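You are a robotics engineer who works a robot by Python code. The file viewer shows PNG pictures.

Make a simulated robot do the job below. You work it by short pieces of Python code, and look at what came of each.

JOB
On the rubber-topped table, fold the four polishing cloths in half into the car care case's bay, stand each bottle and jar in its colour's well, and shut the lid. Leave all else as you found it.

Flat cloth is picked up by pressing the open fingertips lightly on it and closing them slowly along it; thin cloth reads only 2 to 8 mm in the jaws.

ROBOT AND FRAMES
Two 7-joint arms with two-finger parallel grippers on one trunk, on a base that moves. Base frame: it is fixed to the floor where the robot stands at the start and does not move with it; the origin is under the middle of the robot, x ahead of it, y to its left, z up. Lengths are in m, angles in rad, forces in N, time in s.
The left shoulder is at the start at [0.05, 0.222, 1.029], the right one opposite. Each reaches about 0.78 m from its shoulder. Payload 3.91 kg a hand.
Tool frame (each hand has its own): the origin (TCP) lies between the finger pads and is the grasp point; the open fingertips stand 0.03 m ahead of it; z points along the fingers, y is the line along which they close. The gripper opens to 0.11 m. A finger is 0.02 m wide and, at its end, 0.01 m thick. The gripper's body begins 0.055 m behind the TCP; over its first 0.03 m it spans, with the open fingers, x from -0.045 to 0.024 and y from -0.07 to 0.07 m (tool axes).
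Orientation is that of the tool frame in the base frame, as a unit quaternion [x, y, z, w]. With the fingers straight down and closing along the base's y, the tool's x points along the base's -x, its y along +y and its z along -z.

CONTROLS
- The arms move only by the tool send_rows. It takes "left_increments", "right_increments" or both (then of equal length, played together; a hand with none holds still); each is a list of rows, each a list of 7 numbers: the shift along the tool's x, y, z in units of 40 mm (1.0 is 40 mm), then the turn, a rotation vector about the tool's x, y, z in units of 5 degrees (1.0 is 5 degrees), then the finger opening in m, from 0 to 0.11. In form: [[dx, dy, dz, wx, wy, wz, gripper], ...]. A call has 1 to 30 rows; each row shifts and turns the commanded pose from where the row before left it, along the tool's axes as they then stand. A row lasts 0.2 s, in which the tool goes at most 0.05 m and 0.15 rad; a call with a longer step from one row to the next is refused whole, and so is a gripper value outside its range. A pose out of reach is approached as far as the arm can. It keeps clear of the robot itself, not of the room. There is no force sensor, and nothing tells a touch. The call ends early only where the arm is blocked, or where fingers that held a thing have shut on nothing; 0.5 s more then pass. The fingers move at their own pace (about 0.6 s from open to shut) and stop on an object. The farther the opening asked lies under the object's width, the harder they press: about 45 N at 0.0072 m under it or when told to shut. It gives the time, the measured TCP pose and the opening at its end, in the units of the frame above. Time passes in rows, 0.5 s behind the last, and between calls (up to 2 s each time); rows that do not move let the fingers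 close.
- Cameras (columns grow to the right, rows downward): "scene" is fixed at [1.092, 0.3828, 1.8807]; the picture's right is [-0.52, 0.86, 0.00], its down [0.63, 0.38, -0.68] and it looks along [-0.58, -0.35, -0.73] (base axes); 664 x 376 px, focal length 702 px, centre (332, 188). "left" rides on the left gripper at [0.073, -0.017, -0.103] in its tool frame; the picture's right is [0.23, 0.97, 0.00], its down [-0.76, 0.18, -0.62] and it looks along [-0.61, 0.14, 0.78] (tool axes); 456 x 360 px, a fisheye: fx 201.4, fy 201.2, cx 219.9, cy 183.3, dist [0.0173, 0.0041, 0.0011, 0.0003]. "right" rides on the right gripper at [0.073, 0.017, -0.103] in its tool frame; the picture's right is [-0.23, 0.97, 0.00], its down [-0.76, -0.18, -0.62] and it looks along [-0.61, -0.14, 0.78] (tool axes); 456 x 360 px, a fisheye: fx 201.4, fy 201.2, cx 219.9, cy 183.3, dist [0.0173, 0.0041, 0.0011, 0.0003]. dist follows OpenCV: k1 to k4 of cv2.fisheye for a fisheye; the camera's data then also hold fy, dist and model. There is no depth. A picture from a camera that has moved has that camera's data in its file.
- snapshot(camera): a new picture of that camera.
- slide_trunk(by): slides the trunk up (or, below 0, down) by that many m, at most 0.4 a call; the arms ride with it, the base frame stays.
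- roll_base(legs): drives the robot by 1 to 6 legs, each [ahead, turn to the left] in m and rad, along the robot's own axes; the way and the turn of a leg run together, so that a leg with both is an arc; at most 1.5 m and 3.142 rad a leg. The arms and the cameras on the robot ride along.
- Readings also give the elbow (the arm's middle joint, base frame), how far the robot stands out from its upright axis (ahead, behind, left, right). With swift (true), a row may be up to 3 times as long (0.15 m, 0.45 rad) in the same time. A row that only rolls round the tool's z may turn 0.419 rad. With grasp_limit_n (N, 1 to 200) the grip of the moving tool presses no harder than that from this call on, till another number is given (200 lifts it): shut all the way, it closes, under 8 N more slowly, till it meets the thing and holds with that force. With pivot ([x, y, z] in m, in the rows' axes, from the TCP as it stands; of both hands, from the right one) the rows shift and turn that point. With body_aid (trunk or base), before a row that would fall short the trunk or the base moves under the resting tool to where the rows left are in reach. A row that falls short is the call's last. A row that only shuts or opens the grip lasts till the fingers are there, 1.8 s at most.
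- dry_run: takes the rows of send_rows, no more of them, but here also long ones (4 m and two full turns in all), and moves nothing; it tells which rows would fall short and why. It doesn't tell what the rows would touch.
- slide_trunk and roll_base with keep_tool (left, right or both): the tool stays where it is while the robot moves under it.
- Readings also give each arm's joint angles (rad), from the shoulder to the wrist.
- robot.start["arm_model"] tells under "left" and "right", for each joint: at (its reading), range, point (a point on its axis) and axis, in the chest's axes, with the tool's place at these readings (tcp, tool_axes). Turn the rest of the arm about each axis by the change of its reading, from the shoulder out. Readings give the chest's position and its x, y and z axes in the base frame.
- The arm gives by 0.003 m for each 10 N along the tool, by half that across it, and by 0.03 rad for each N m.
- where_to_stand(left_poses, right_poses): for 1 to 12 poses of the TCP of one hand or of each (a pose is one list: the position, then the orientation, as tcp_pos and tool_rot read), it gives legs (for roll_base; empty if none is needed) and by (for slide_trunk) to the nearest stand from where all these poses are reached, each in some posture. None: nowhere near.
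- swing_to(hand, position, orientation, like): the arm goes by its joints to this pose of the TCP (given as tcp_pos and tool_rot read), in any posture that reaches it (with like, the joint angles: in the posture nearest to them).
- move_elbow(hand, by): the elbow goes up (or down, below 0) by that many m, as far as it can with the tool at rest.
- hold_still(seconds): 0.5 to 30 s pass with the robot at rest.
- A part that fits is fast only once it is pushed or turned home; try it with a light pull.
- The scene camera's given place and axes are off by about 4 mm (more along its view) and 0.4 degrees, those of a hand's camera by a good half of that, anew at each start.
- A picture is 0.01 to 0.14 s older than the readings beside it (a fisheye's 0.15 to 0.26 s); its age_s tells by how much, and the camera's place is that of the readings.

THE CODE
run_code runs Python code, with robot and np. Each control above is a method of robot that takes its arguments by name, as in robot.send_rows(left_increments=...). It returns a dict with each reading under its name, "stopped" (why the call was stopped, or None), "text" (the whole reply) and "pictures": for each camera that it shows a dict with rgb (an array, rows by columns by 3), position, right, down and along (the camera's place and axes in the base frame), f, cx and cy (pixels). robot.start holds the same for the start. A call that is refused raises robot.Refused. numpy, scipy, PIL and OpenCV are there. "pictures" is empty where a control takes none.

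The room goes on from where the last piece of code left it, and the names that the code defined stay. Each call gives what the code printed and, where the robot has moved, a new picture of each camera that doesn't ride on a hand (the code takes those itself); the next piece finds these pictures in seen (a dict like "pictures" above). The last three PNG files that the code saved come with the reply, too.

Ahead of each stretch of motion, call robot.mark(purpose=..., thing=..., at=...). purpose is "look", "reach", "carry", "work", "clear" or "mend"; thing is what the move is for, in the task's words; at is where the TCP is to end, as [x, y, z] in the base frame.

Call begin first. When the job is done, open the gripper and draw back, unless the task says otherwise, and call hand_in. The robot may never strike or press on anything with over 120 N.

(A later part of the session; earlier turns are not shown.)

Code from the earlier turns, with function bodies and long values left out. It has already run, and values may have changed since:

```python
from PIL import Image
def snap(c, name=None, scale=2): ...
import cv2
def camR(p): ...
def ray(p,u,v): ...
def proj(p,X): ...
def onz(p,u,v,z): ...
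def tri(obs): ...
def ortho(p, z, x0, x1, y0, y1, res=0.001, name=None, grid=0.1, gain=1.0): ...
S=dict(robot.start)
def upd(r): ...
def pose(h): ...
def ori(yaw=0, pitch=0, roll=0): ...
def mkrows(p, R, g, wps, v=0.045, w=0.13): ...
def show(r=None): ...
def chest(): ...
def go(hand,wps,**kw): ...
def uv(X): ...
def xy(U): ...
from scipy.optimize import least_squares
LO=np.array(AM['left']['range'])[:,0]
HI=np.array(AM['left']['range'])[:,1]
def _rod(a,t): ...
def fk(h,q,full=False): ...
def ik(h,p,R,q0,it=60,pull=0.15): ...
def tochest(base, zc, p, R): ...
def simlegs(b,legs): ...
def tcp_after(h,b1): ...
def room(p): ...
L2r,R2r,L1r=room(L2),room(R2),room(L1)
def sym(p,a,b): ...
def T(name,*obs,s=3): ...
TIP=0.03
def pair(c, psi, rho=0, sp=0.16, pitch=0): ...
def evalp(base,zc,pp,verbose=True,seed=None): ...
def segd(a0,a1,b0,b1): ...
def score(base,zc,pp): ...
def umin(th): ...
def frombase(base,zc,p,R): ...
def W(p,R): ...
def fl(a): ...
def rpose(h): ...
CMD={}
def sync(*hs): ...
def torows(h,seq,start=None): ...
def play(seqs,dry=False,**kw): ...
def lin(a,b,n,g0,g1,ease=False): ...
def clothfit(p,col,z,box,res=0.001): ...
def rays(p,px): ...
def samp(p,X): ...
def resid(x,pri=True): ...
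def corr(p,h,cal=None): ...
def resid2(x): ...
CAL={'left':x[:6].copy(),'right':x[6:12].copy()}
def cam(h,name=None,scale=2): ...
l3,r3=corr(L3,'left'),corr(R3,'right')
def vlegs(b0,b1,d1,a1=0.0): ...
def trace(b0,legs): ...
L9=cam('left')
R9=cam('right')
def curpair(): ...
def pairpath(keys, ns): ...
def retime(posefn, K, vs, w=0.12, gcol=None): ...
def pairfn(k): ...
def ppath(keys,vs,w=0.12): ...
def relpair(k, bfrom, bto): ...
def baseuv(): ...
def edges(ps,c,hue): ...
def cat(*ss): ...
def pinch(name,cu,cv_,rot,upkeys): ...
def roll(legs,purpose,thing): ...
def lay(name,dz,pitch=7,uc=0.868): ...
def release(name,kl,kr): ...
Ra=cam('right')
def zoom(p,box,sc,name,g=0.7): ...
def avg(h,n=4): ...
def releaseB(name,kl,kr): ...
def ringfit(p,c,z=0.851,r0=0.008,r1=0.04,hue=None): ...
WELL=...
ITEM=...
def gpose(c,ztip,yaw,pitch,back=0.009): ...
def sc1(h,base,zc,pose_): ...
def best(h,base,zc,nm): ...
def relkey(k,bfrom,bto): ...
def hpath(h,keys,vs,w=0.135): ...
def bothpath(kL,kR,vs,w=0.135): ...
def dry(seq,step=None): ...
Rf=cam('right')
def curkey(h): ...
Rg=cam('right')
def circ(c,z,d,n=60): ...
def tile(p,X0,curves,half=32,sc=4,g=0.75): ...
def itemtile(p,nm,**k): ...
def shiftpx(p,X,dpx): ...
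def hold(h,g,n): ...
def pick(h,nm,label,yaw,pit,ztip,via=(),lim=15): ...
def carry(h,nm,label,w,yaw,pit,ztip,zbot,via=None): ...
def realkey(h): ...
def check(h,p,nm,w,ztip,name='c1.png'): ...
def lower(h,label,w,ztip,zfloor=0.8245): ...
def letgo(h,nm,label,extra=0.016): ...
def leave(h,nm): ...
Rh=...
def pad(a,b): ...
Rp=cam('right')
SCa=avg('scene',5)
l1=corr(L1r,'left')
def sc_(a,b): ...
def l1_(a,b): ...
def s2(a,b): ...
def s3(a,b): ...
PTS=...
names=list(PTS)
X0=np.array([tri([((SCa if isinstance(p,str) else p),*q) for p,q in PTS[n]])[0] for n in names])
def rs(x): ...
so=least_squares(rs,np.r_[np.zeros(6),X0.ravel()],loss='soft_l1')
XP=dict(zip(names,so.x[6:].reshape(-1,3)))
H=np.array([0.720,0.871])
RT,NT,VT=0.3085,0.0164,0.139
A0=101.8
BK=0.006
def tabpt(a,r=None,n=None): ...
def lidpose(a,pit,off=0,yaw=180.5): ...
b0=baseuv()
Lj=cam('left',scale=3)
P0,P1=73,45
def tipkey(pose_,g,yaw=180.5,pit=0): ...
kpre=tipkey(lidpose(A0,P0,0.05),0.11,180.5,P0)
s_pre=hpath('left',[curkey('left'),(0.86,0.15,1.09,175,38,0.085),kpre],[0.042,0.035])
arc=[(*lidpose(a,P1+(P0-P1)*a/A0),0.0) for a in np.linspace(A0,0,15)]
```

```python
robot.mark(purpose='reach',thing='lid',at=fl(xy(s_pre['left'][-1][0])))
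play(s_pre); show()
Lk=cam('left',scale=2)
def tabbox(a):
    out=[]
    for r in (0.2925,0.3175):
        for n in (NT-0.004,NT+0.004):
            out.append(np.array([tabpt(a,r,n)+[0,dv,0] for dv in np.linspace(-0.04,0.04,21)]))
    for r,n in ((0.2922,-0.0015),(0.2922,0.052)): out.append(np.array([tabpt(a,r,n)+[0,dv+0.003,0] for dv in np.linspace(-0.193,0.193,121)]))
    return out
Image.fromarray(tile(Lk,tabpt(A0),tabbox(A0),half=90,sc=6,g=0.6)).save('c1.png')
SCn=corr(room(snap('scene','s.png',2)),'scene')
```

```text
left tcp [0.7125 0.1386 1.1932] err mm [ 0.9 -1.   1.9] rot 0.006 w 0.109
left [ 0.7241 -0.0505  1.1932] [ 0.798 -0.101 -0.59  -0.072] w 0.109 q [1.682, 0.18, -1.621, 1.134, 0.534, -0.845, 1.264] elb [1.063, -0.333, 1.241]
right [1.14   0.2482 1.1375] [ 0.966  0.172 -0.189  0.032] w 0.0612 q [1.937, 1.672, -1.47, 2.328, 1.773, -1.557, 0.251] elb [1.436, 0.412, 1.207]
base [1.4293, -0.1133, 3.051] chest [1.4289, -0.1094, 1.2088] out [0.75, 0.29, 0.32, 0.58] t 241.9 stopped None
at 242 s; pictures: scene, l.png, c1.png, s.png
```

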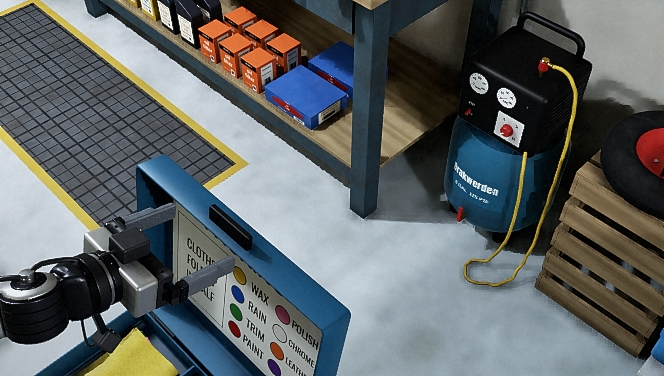

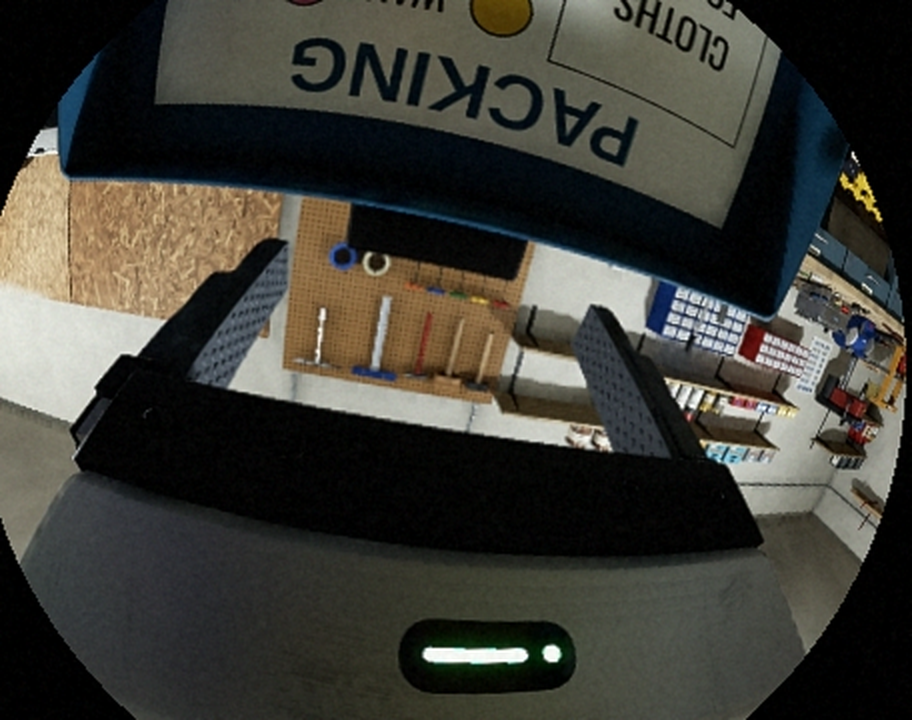

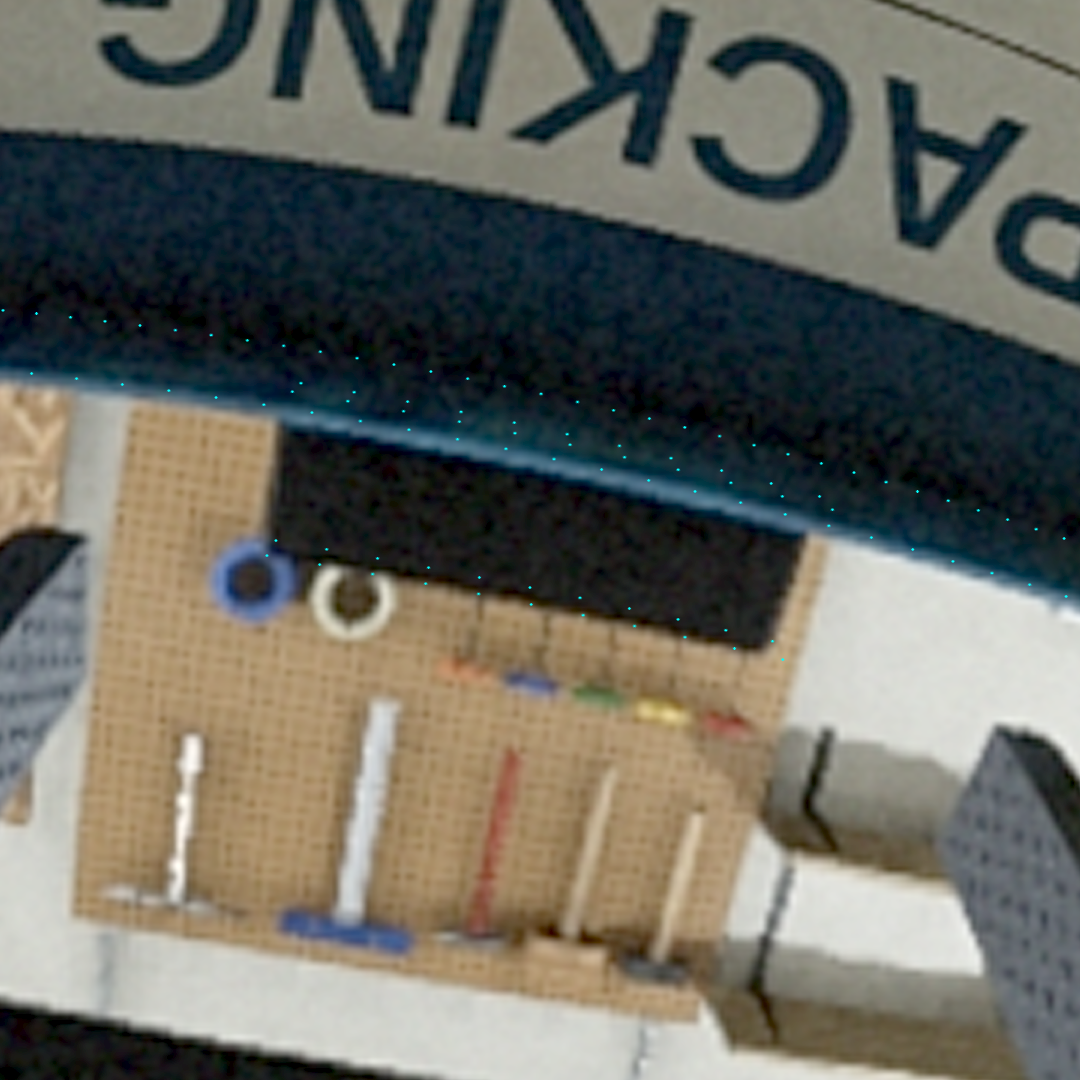

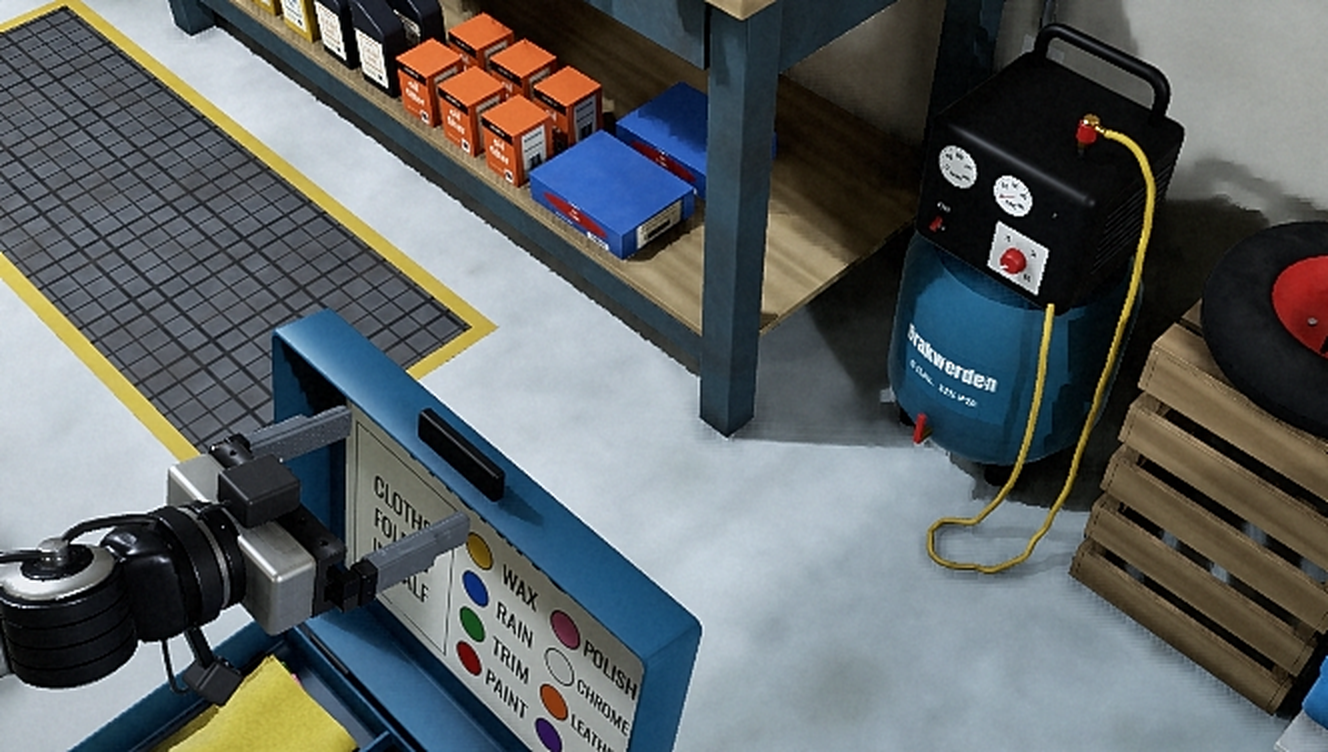

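```python
VT=0.140
def lp(a,off=0):
    p,R=lidpose(a,P1+(P0-P1)*max(a,0)/A0,off); t=max(a,0)/A0
    return p-(t*np.array([.0009,-.001,.0019])+(1-t)*np.array([-.0005,-.0005,.0008])),R
s_in={'left':lin(CMD['left'],lp(A0),4,0.11,0.105,'out')}
s_in['left']+=[(*lp(A0),0.0)]
robot.mark(purpose='reach',thing='lid',at=fl(xy(lp(A0)[0])))
r=play(s_in,grasp_limit_n=14)
Lm=cam('left','c0.png',2)
if 0.074<S['left_width']<0.086:
    s_a={'left':[(*lp(a),0.0) for a in (100.5,98,94.5,90.5,86,81,76,71,66.5,63,61)]}
    robot.mark(purpose='work',thing='lid',at=fl(xy(s_a['left'][-1][0])))
    play(s_a); show()
    Ln=cam('left',scale=2); SCn=corr(room(snap('scene','s.png',2)),'scene')
```

```text
left tcp [0.6636 0.1403 1.1756] err mm [ 0.7 -0.9  0.9] rot 0.006 w 0.08
left tcp [0.8769 0.1424 1.1598] err mm [0.9 1.4 1.1] rot 0.007 w 0.08
left [ 0.8839 -0.0894  1.1598] [ 0.85  -0.107 -0.512 -0.065] w 0.08 q [1.724, 0.471, -1.613, 1.915, 0.639, -1.302, 1.45] elb [1.079, -0.419, 1.252]
right [1.14   0.249  1.1371] [ 0.966  0.171 -0.189  0.033] w 0.0612 q [1.932, 1.674, -1.475, 2.332, 1.77, -1.552, 0.25] elb [1.437, 0.412, 1.209]
base [1.4293, -0.1133, 3.051] chest [1.4288, -0.1086, 1.2109] out [0.58, 0.29, 0.4, 0.58] t 247.8 stopped None
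at 248 s; pictures: scene, c0.png, l.png, s.png
```

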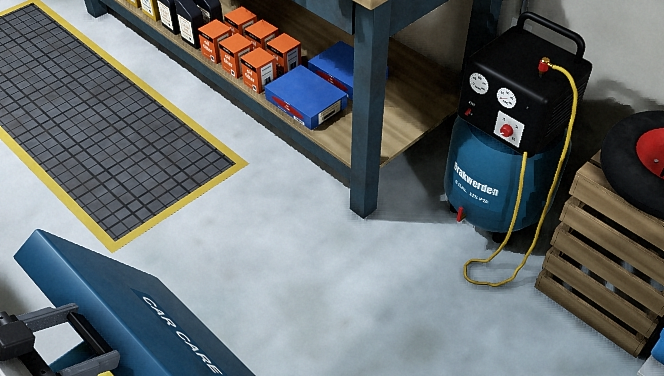

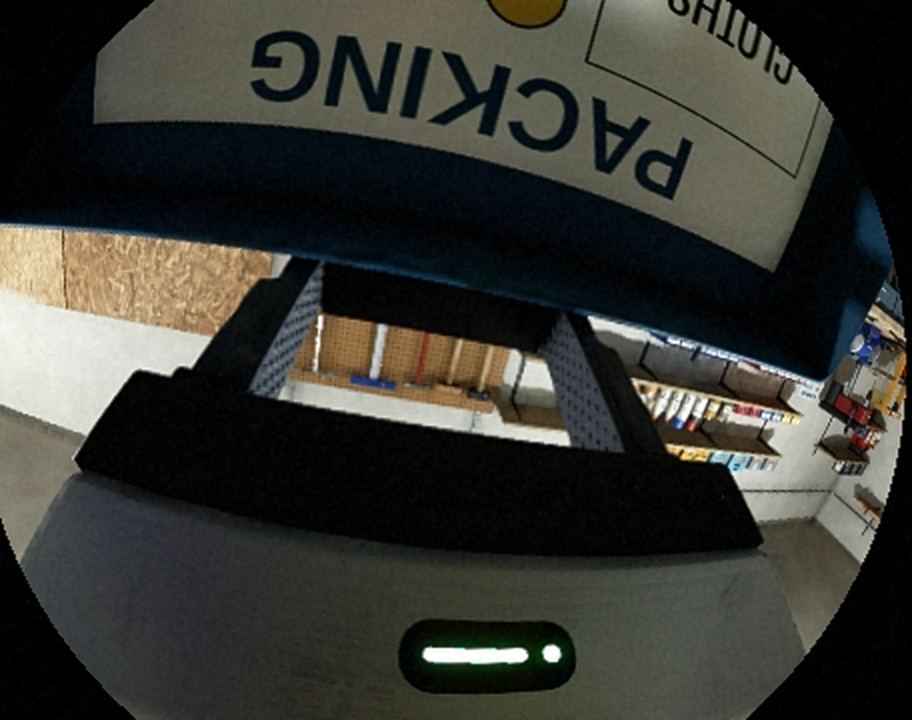

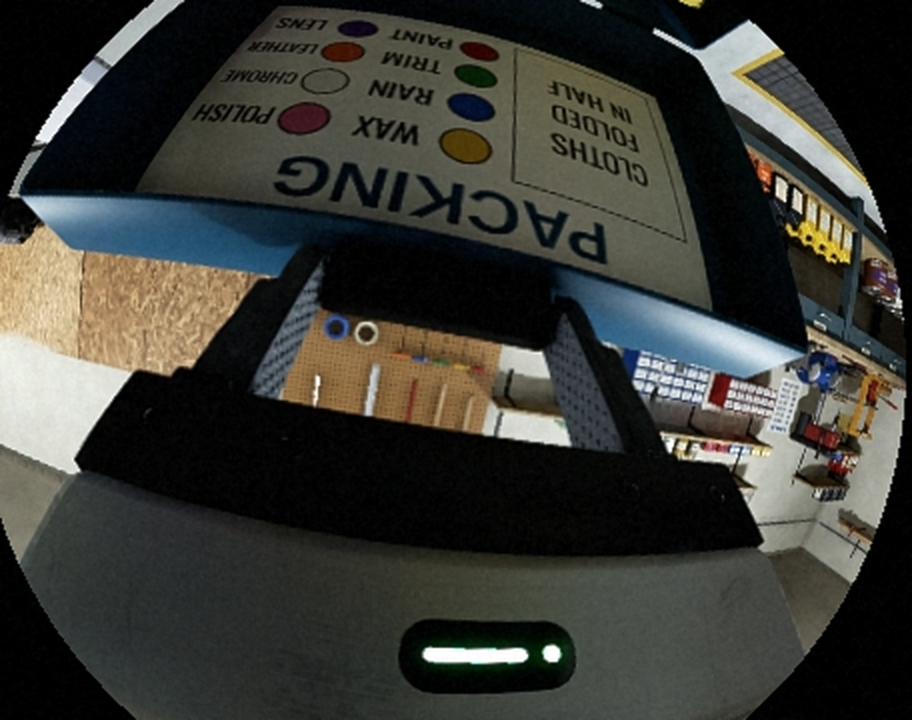

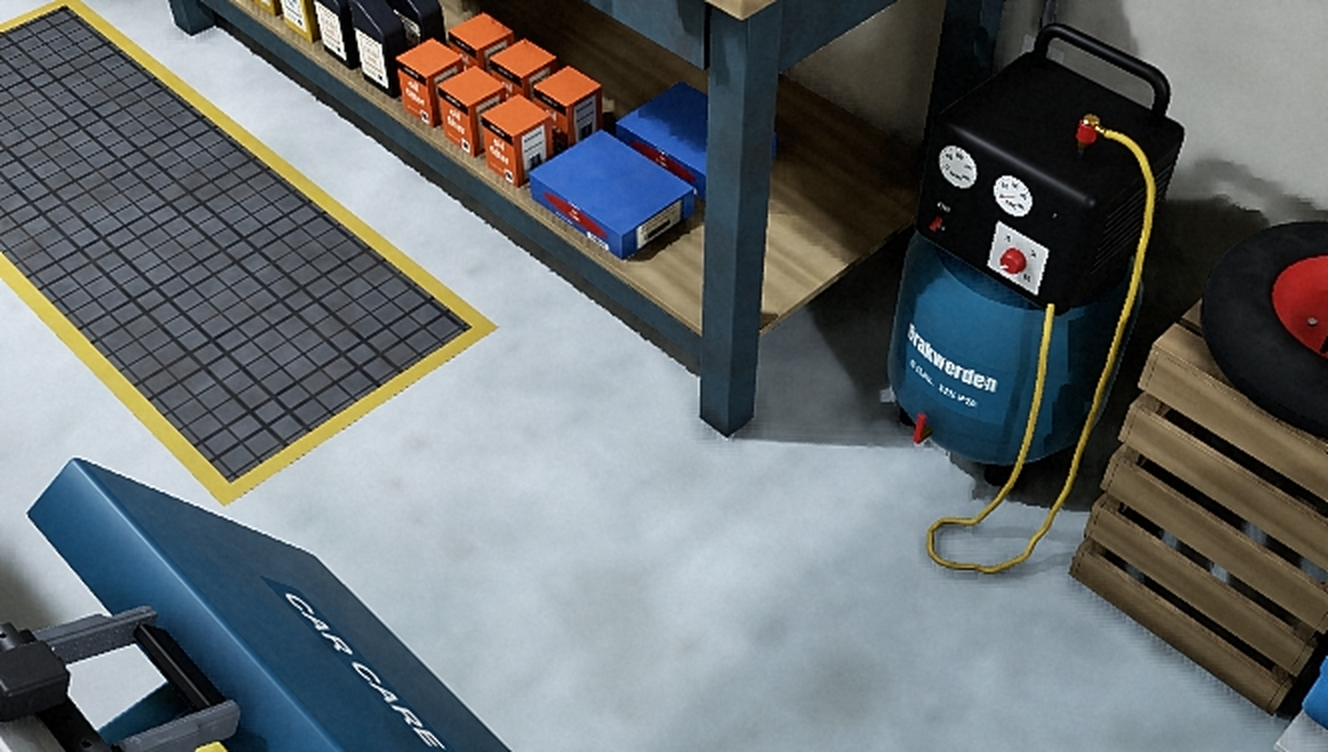

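```python
a=tile(Ln,tabpt(61),tabbox(61),half=80,sc=4,g=0.5); b=tile(SCn,tabpt(61)+[-.01,-0.04,0],tabbox(61),half=80,sc=4,g=0.6)
Image.fromarray(np.hstack([a,b])).save('c1.png')
s_b={'left':[(*lp(a),0.0) for a in (59,55.5,51,46,41,36,31,26,21.5,17.5,14,11,8.5,6.5,5)]}
dry(s_b)
```

```text
dry 15 every row is in reach
at 248 s; pictures: scene, c1.png
```

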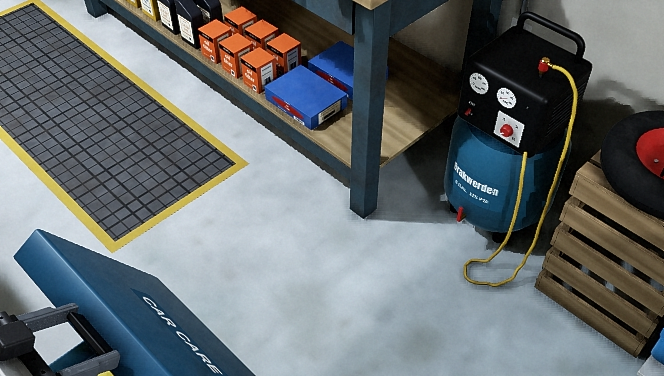

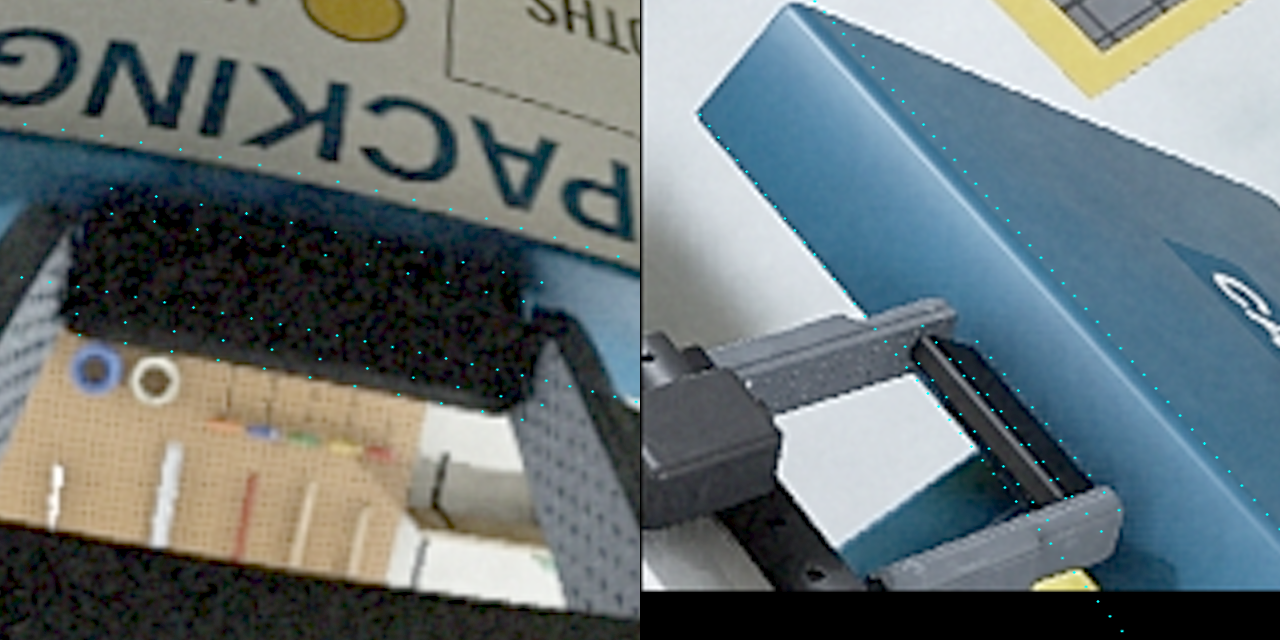

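```python
s_b={'left':[(*lp(a),0.0) for a in (59,55.5,51,46,41,36,31,26,21.5,17.5,14,11,8.5,6.3,4.5,3,1.8,0.9,0.3,0.0)]}
robot.mark(purpose='work',thing='lid',at=fl(xy(s_b['left'][-1][0])))
play(s_b); show()
Lo=avg('left'); Ro=avg('right'); zoom(Lo,(0,0,456,360),3,'l.png',0.6); zoom(Ro,(200,60,456,260),5,'r.png',0.6)
Image.fromarray(tile(Lo,tabpt(0),tabbox(0),half=100,sc=6,g=0.5)).save('c1.png')
```

```text
left tcp [1.0475 0.1436 0.9113] err mm [1.6 3.  7.7] rot 0.015 w 0.08
left [ 1.049  -0.1324  0.9113] [ 0.914 -0.116 -0.386 -0.051] w 0.08 q [1.286, 0.501, -1.997, 2.238, 0.215, -1.48, 1.85] elb [1.092, -0.43, 1.127]
right [1.1407 0.2489 1.1371] [ 0.966  0.171 -0.189  0.033] w 0.0612 q [1.932, 1.676, -1.475, 2.332, 1.768, -1.55, 0.25] elb [1.437, 0.412, 1.209]
base [1.4293, -0.1133, 3.051] chest [1.4296, -0.1087, 1.2111] out [0.41, 0.29, 0.42, 0.58] t 252.0 stopped None
at 252 s; pictures: scene, l.png, r.png, c1.png
```

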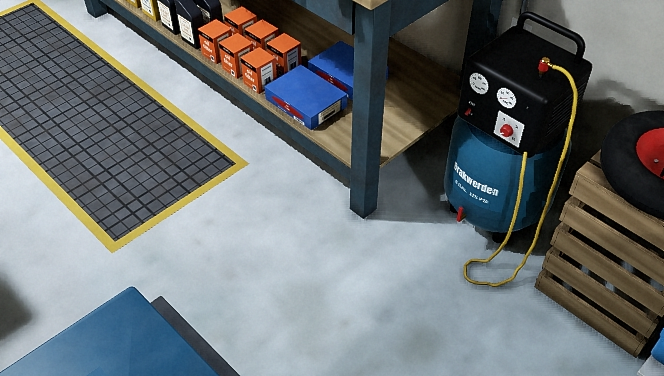

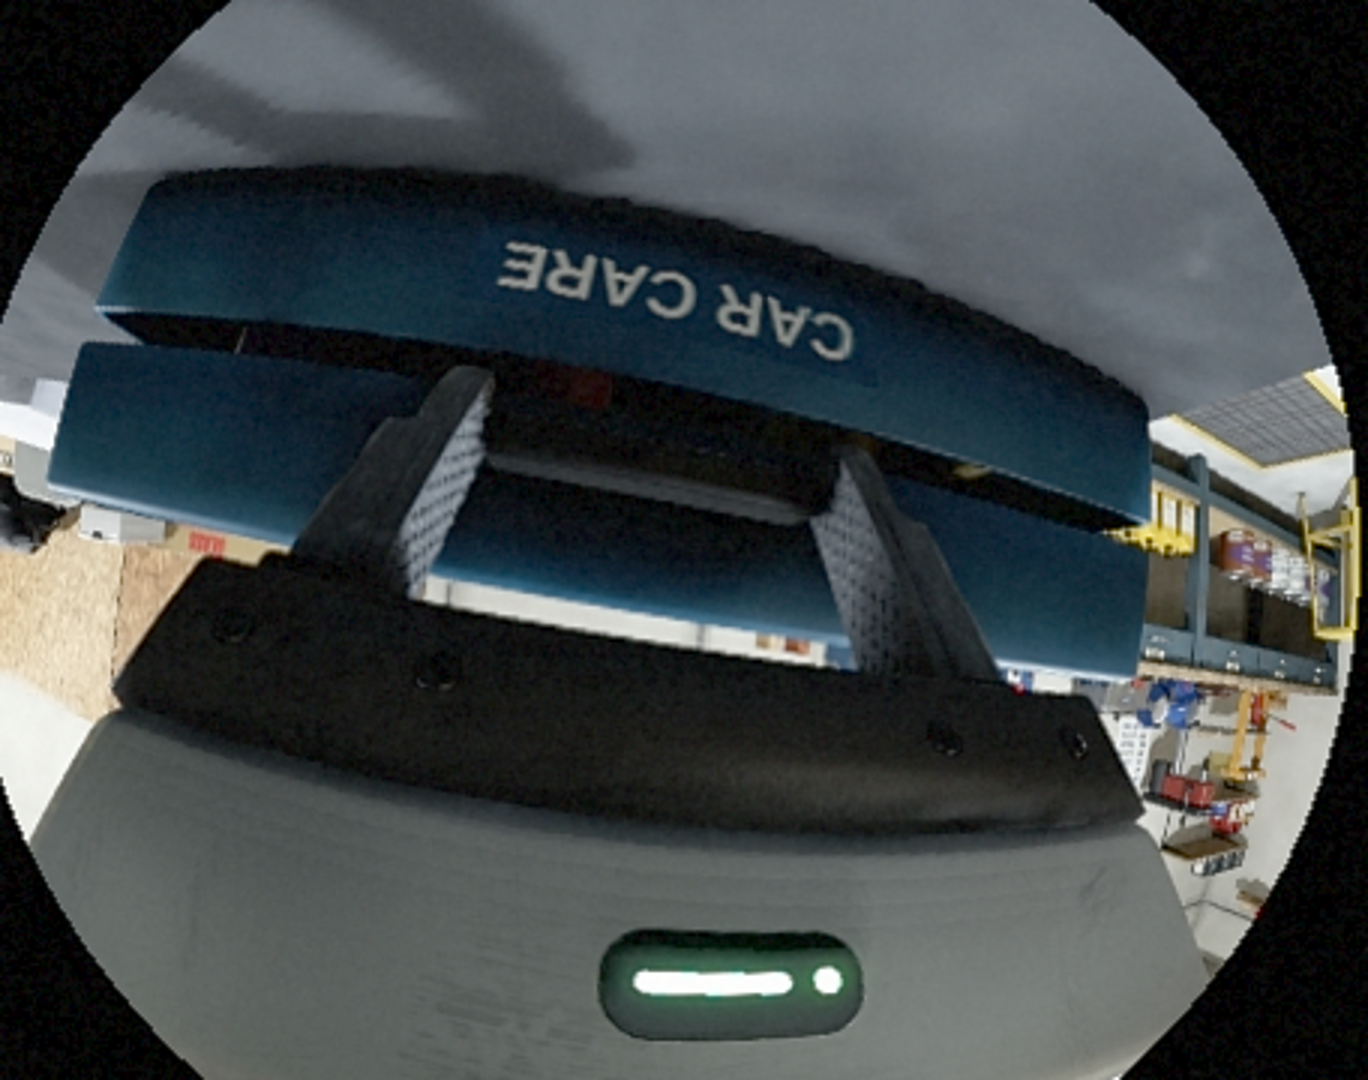

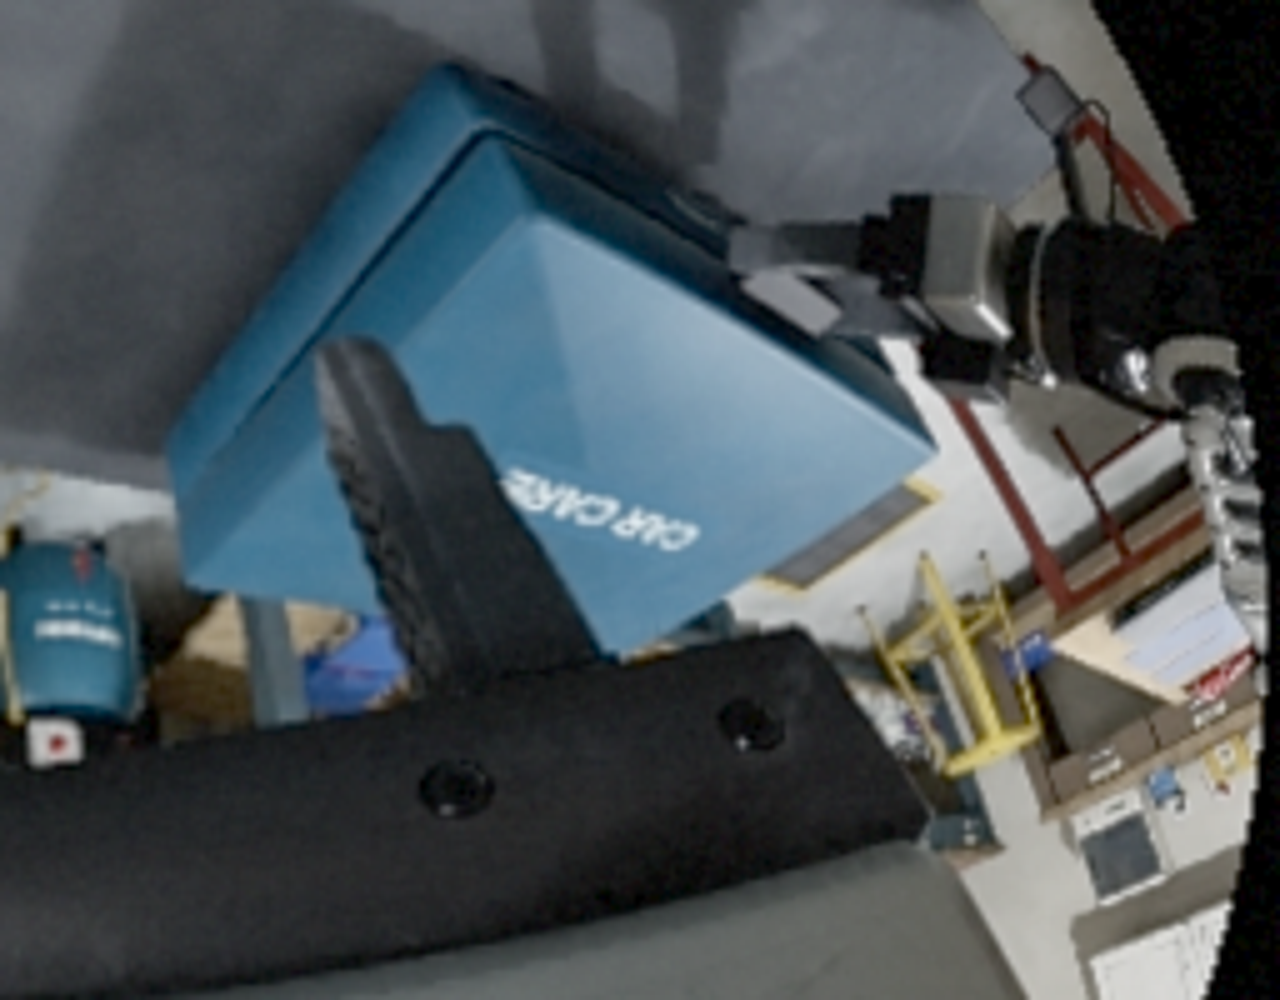

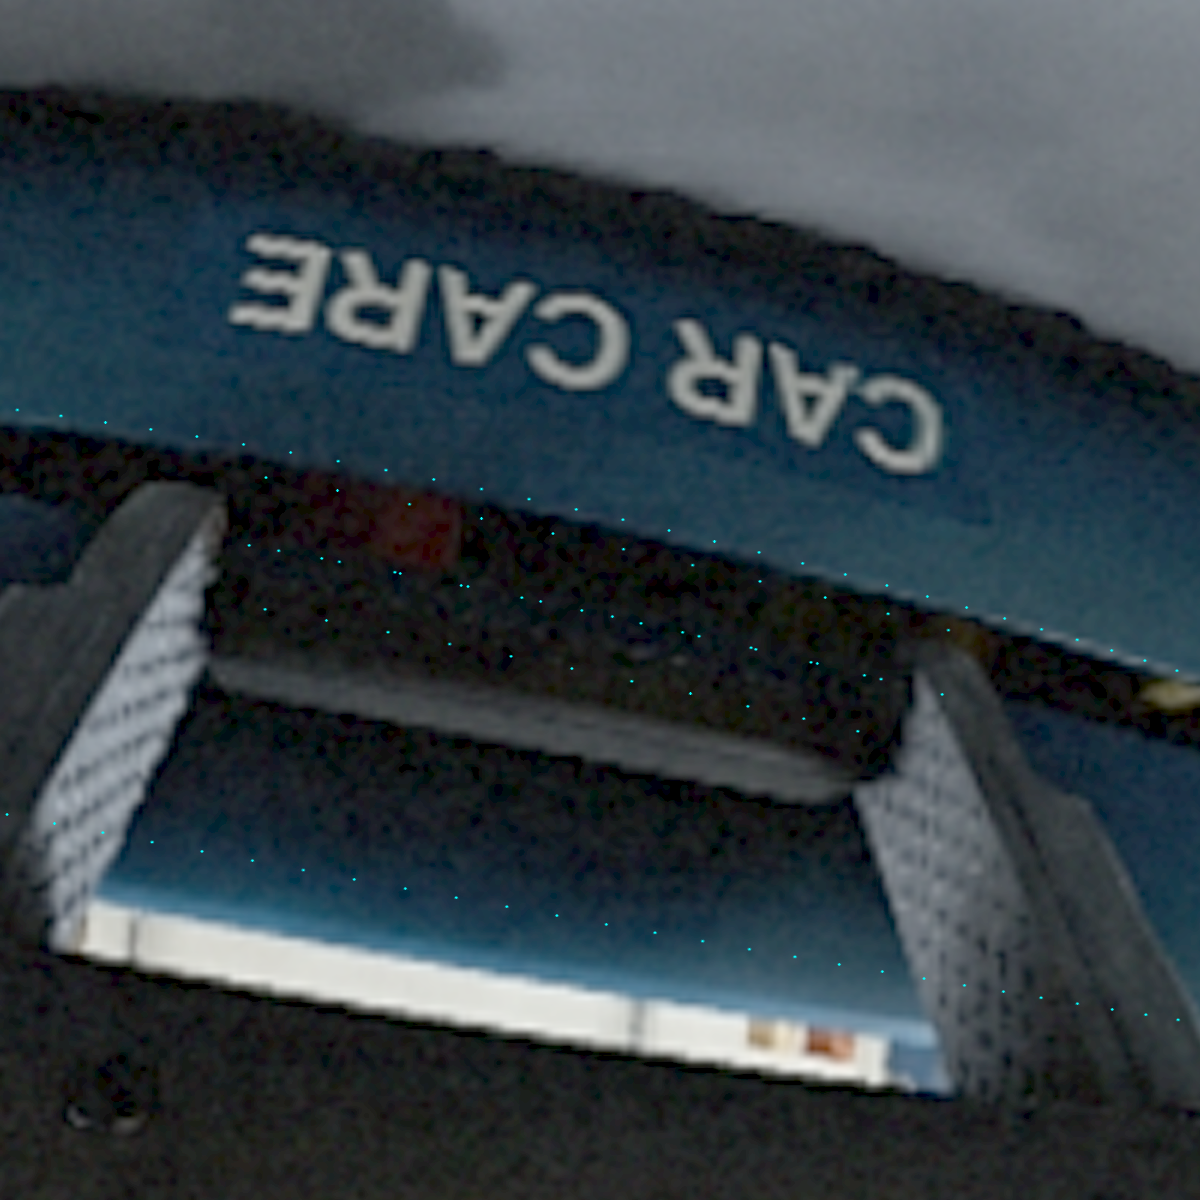

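```python
def topz(p,w,px):
    d=ray(p,*px); o=p['position']; t=((np.array(w)-o[:2])@d[:2])/(d[:2]@d[:2]); X=o+t*d; return X
for nm,p,px in [('pink',Rp,s2(534,397)),('green',Rp,s2(669,364)),('purple',Rp,s2(655,305)),('green',Lj,s3(666,515)),('blue',Lj,s3(673,632)),('purple',Lj,s3(364,358)),('red',Lj,s3(664,325)),('orange',Lj,s3(428,478))]:
    print(nm,topz(p,WELL[nm],px),'expected top %.4f'%(ITEM[nm][2]+0.005))
for n in ('card red','card green','card yellow','card pink'):
    d=XP[n][[0,2]]-H; print(n,'ceiling when shut %.4f'%(H[1]+d@np.array([-np.sin(np.radians(A0)),np.cos(np.radians(A0))])))
def frontview(p,name):
    vs=np.arange(0.36,-0.07,-0.0004); zs=np.arange(0.94,0.81,-0.0004); Z,V=np.meshgrid(zs,vs,indexing='ij')
    q=proj(p,np.stack([np.full_like(Z,1.011),V,Z],-1)).astype(np.float32); im=cv2.remap(p['rgb'],q[...,0],q[...,1],cv2.INTER_CUBIC); im=np.ascontiguousarray((255*(im/255.)**0.5).astype(np.uint8))
    for z in np.arange(0.82,0.94,0.01): r=int((0.94-z)/0.0004); cv2.line(im,(0,r),(20,r),(255,255,0),1); cv2.putText(im,'%.2f'%z,(22,r+4),0,0.35,(255,255,0),1)
    Image.fromarray(im).save(name)
frontview(Lo,'c1.png')
```

```text
pink [0.7638 0.2775 0.8922] expected top 0.9100
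green [0.9018 0.17   0.9044] expected top 0.9070
purple [0.9718 0.2779 0.8962] expected top 0.9010
green [0.9023 0.1713 0.9097] expected top 0.9070
blue [0.834 0.169 0.908] expected top 0.9030
purple [0.9698 0.2784 0.9013] expected top 0.9010
red [0.971  0.171  0.8922] expected top 0.9000
orange [0.901  0.2774 0.8776] expected top 0.8720
card red ceiling when shut 0.9162
card green ceiling when shut 0.9176
card yellow ceiling when shut 0.9171
card pink ceiling when shut 0.9171
at 252 s; pictures: c1.png
```

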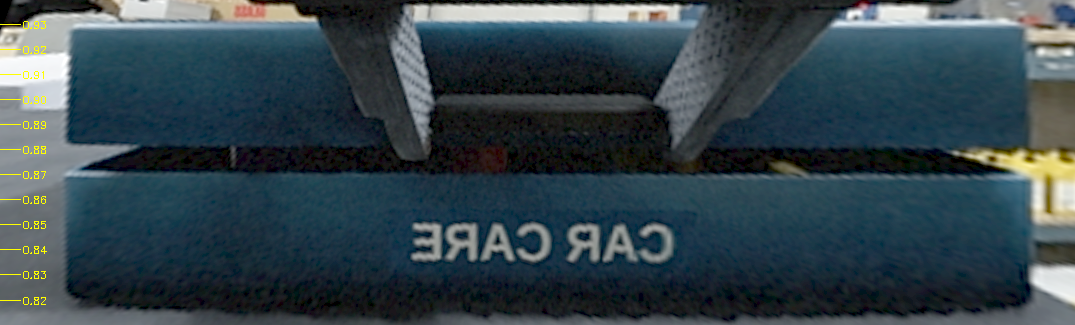

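```python
pz,Rz_=CMD['left']
robot.mark(purpose='work',thing='lid',at=fl(xy(pz-[0,0,0.004])))
play({'left':[(pz,Rz_,0.0),(pz-[0,0,0.002],Rz_,0.0),(pz-[0,0,0.004],Rz_,0.0)]},grasp_limit_n=35)
Lo=avg('left'); frontview(Lo,'c1.png'); print(S['left_joint angles'],S['chest position'])
```

```text
left tcp [1.0477 0.1436 0.9078] err mm [1.8 2.9 8.2] rot 0.017 w 0.0798
[1.276, 0.499, -2.002, 2.231, 0.199, -1.478, 1.854] [1.4298, -0.1088, 1.211]
at 253 s; pictures: scene, c1.png
```

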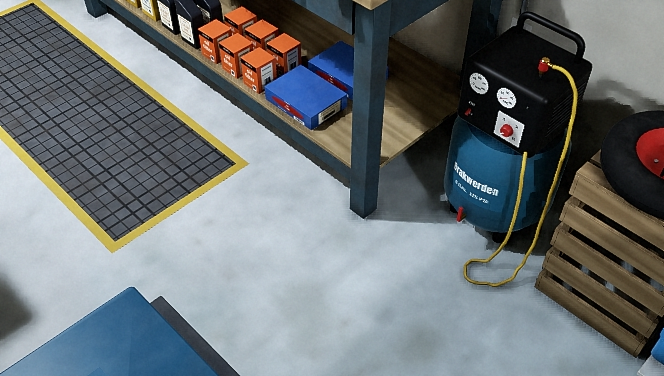

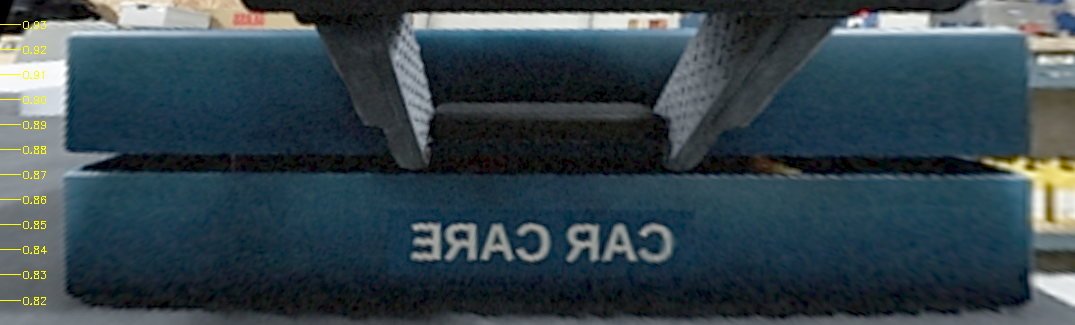

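```python
pz,Rz_=CMD['left']
robot.mark(purpose='work',thing='lid',at=fl(xy(pz-[0,0,0.010])))
play({'left':[(pz-[0,0,d],Rz_,0.0) for d in (0.003,0.006,0.008,0.010)]})
Lo=avg('left'); frontview(Lo,'c1.png'); print(S['left_joint angles'],S['chest position'])
```

```text
left tcp [1.0482 0.1436 0.9016] err mm [ 2.2  2.9 12. ] rot 0.019 w 0.0798
[1.26, 0.497, -2.007, 2.215, 0.182, -1.471, 1.855] [1.4303, -0.109, 1.2112]
at 254 s; pictures: scene, c1.png
```

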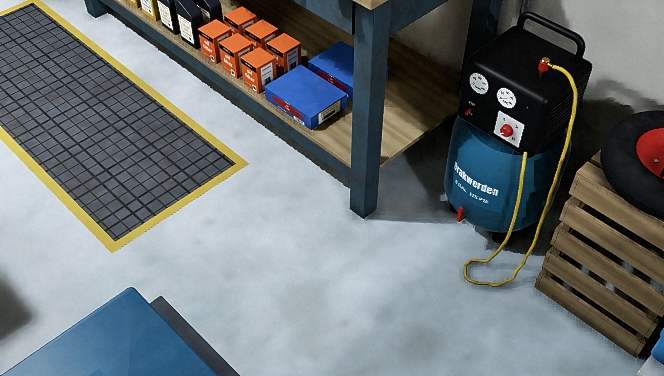

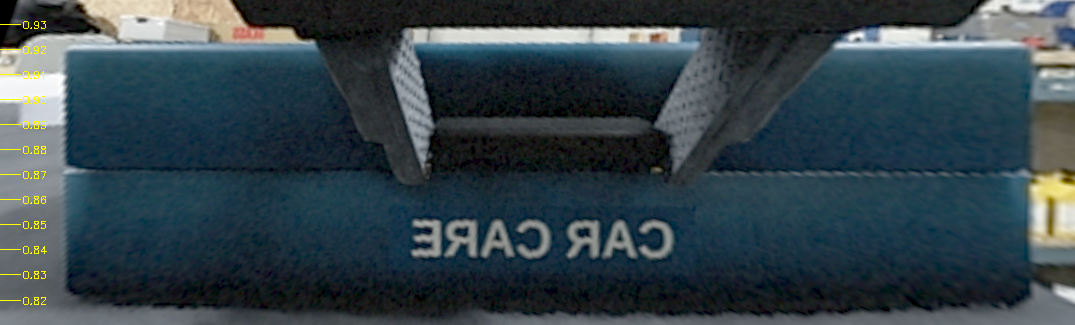

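```python
pz,Rz_=CMD['left']; zt_=Rz_.apply([0,0,1]); p1=pz+[0.001,0.001,0.005]; p2=p1+[0.001,0,0.004]
seq={'left':[(p1,Rz_,0.0),(p1,Rz_,0.102),(p2,Rz_,0.102),(p2-0.012*zt_,Rz_,0.102),(p2-0.028*zt_+[0,0,0.004],Rz_,0.105),(p2-0.036*zt_+[0,0,0.012],Rz_,0.11)]}
if dry(seq):
    robot.mark(purpose='clear',thing='lid',at=fl(xy(seq['left'][-1][0])))
    play(seq); show()
Lo=avg('left'); frontview(Lo,'c1.png'); zoom(Lo,(0,0,456,360),3,'l.png',0.6); Ro=avg('right'); zoom(Ro,(200,60,456,260),5,'r.png',0.6)
```

```text
dry 6 every row is in reach
left tcp [1.0744 0.1416 0.9374] err mm [ 0.9 -0.3  1.4] rot 0.009 w 0.1098
left [ 1.0744 -0.1413  0.9374] [ 0.917 -0.114 -0.379 -0.045] w 0.1098 q [1.309, 0.508, -1.967, 2.368, 0.271, -1.606, 1.859] elb [1.091, -0.431, 1.134]
right [1.14   0.2482 1.1375] [ 0.966  0.172 -0.188  0.032] w 0.0612 q [1.932, 1.674, -1.475, 2.332, 1.768, -1.552, 0.25] elb [1.437, 0.412, 1.209]
base [1.4293, -0.1133, 3.051] chest [1.4289, -0.1095, 1.211] out [0.39, 0.29, 0.42, 0.58] t 255.7 stopped None
at 256 s; pictures: scene, c1.png, l.png, r.png
```

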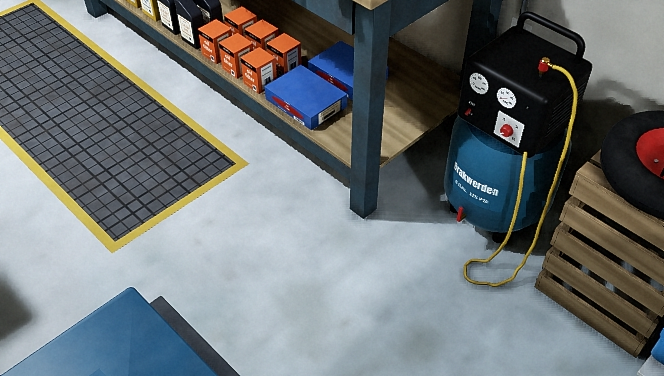

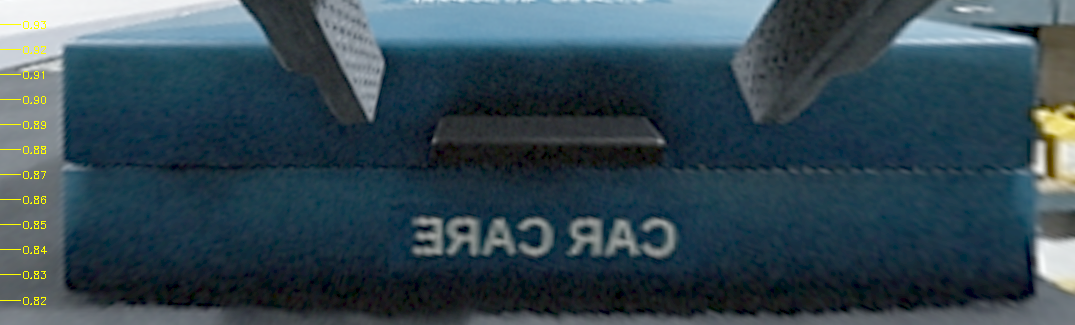

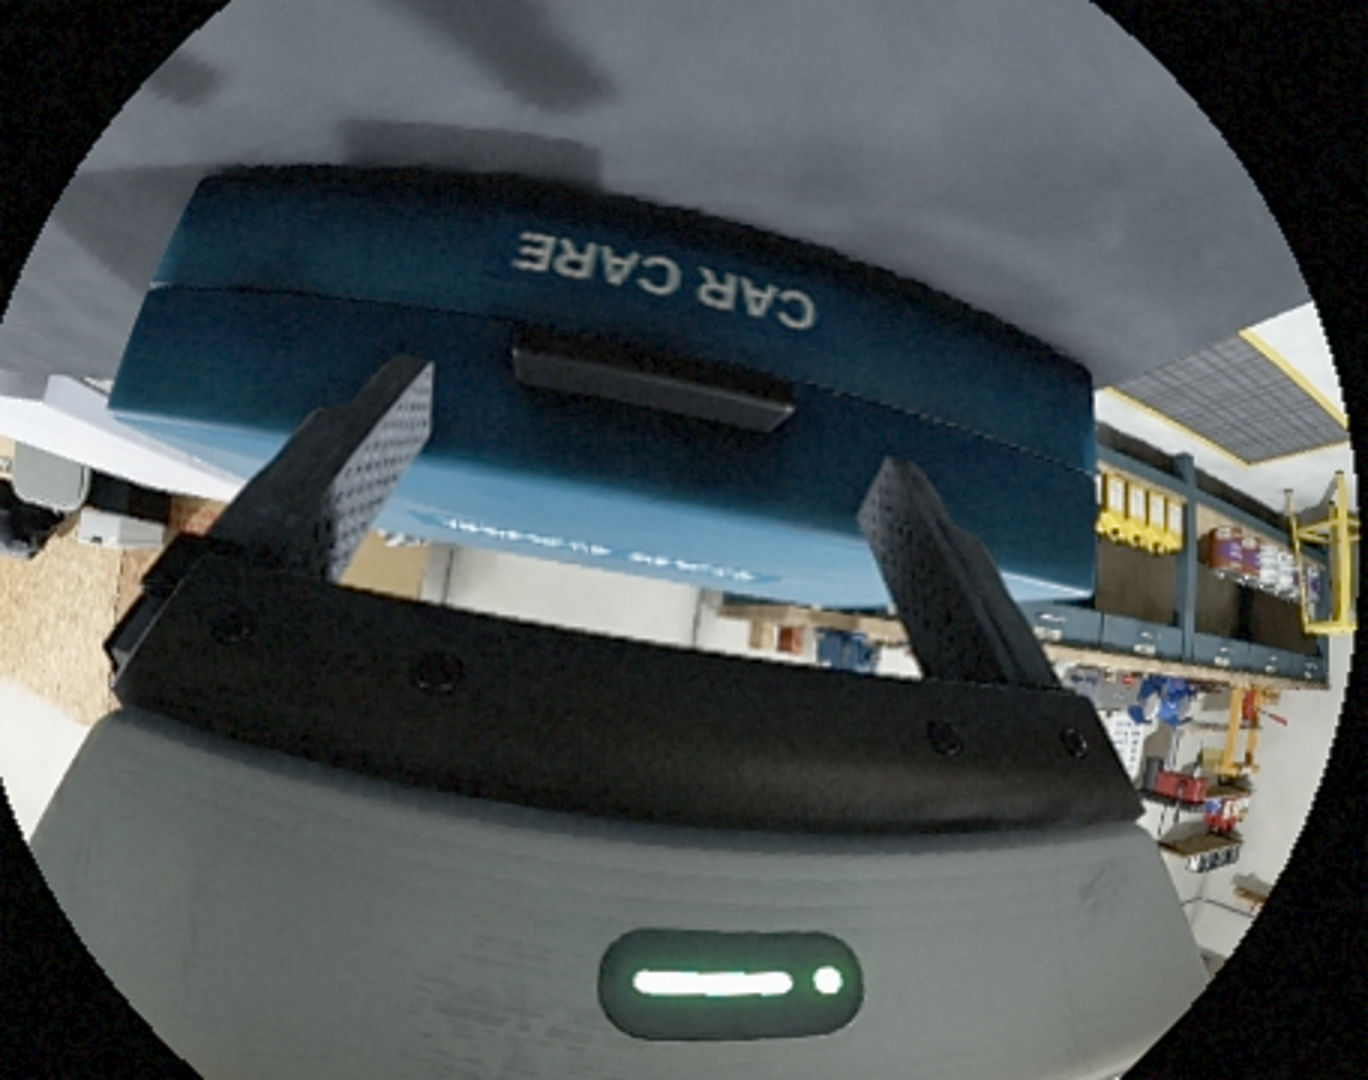

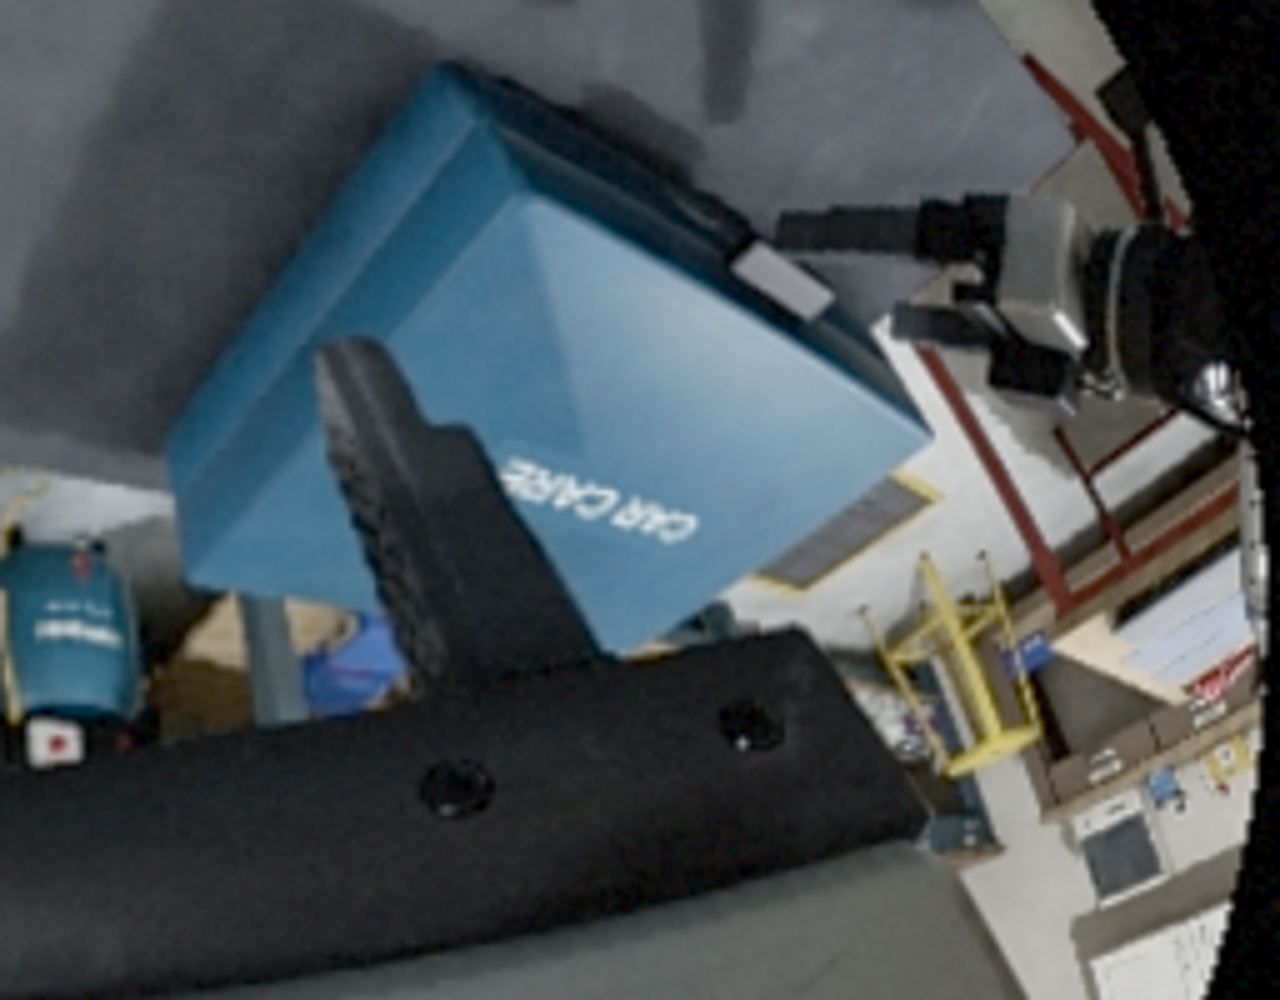

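```python
sync(); k=curkey('left')
sL=hpath('left',[k,(1.05,0.10,0.99,180,34,0.11),(1.045,0.04,1.09,178,24,0.11)],[0.03,0.04])
seq={'left':sL['left'],'right':[(*CMD['right'],0.11)]*len(sL['left'])}
if dry(seq):
    robot.mark(purpose='clear',thing='car care case',at=fl(xy(seq['left'][-1][0])))
    play(seq); show()
Lz=cam('left'); Rz2=cam('right')
```

```text
dry 7 every row is in reach
left tcp [1.0534 0.0396 1.1173] err mm [-0.1 -0.1 -0.1] rot 0.005 w 0.1098
right tcp [1.0368 0.5349 1.1376] err mm [-0.1  0.1  0.1] rot 0.002 w 0.11
left [ 1.0278 -0.2344  1.1173] [ 0.967 -0.145 -0.206 -0.033] w 0.1098 q [1.815, 0.953, -1.515, 2.292, 1.464, -1.487, 1.147] elb [1.156, -0.54, 1.258]
right [1.1399 0.2483 1.1376] [ 0.966  0.172 -0.188  0.033] w 0.11 q [1.932, 1.674, -1.475, 2.33, 1.77, -1.552, 0.25] elb [1.437, 0.412, 1.209]
base [1.4293, -0.1133, 3.051] chest [1.4289, -0.1093, 1.211] out [0.42, 0.29, 0.51, 0.58] t 257.6 stopped None
at 258 s; pictures: scene, l.png, r.png
```

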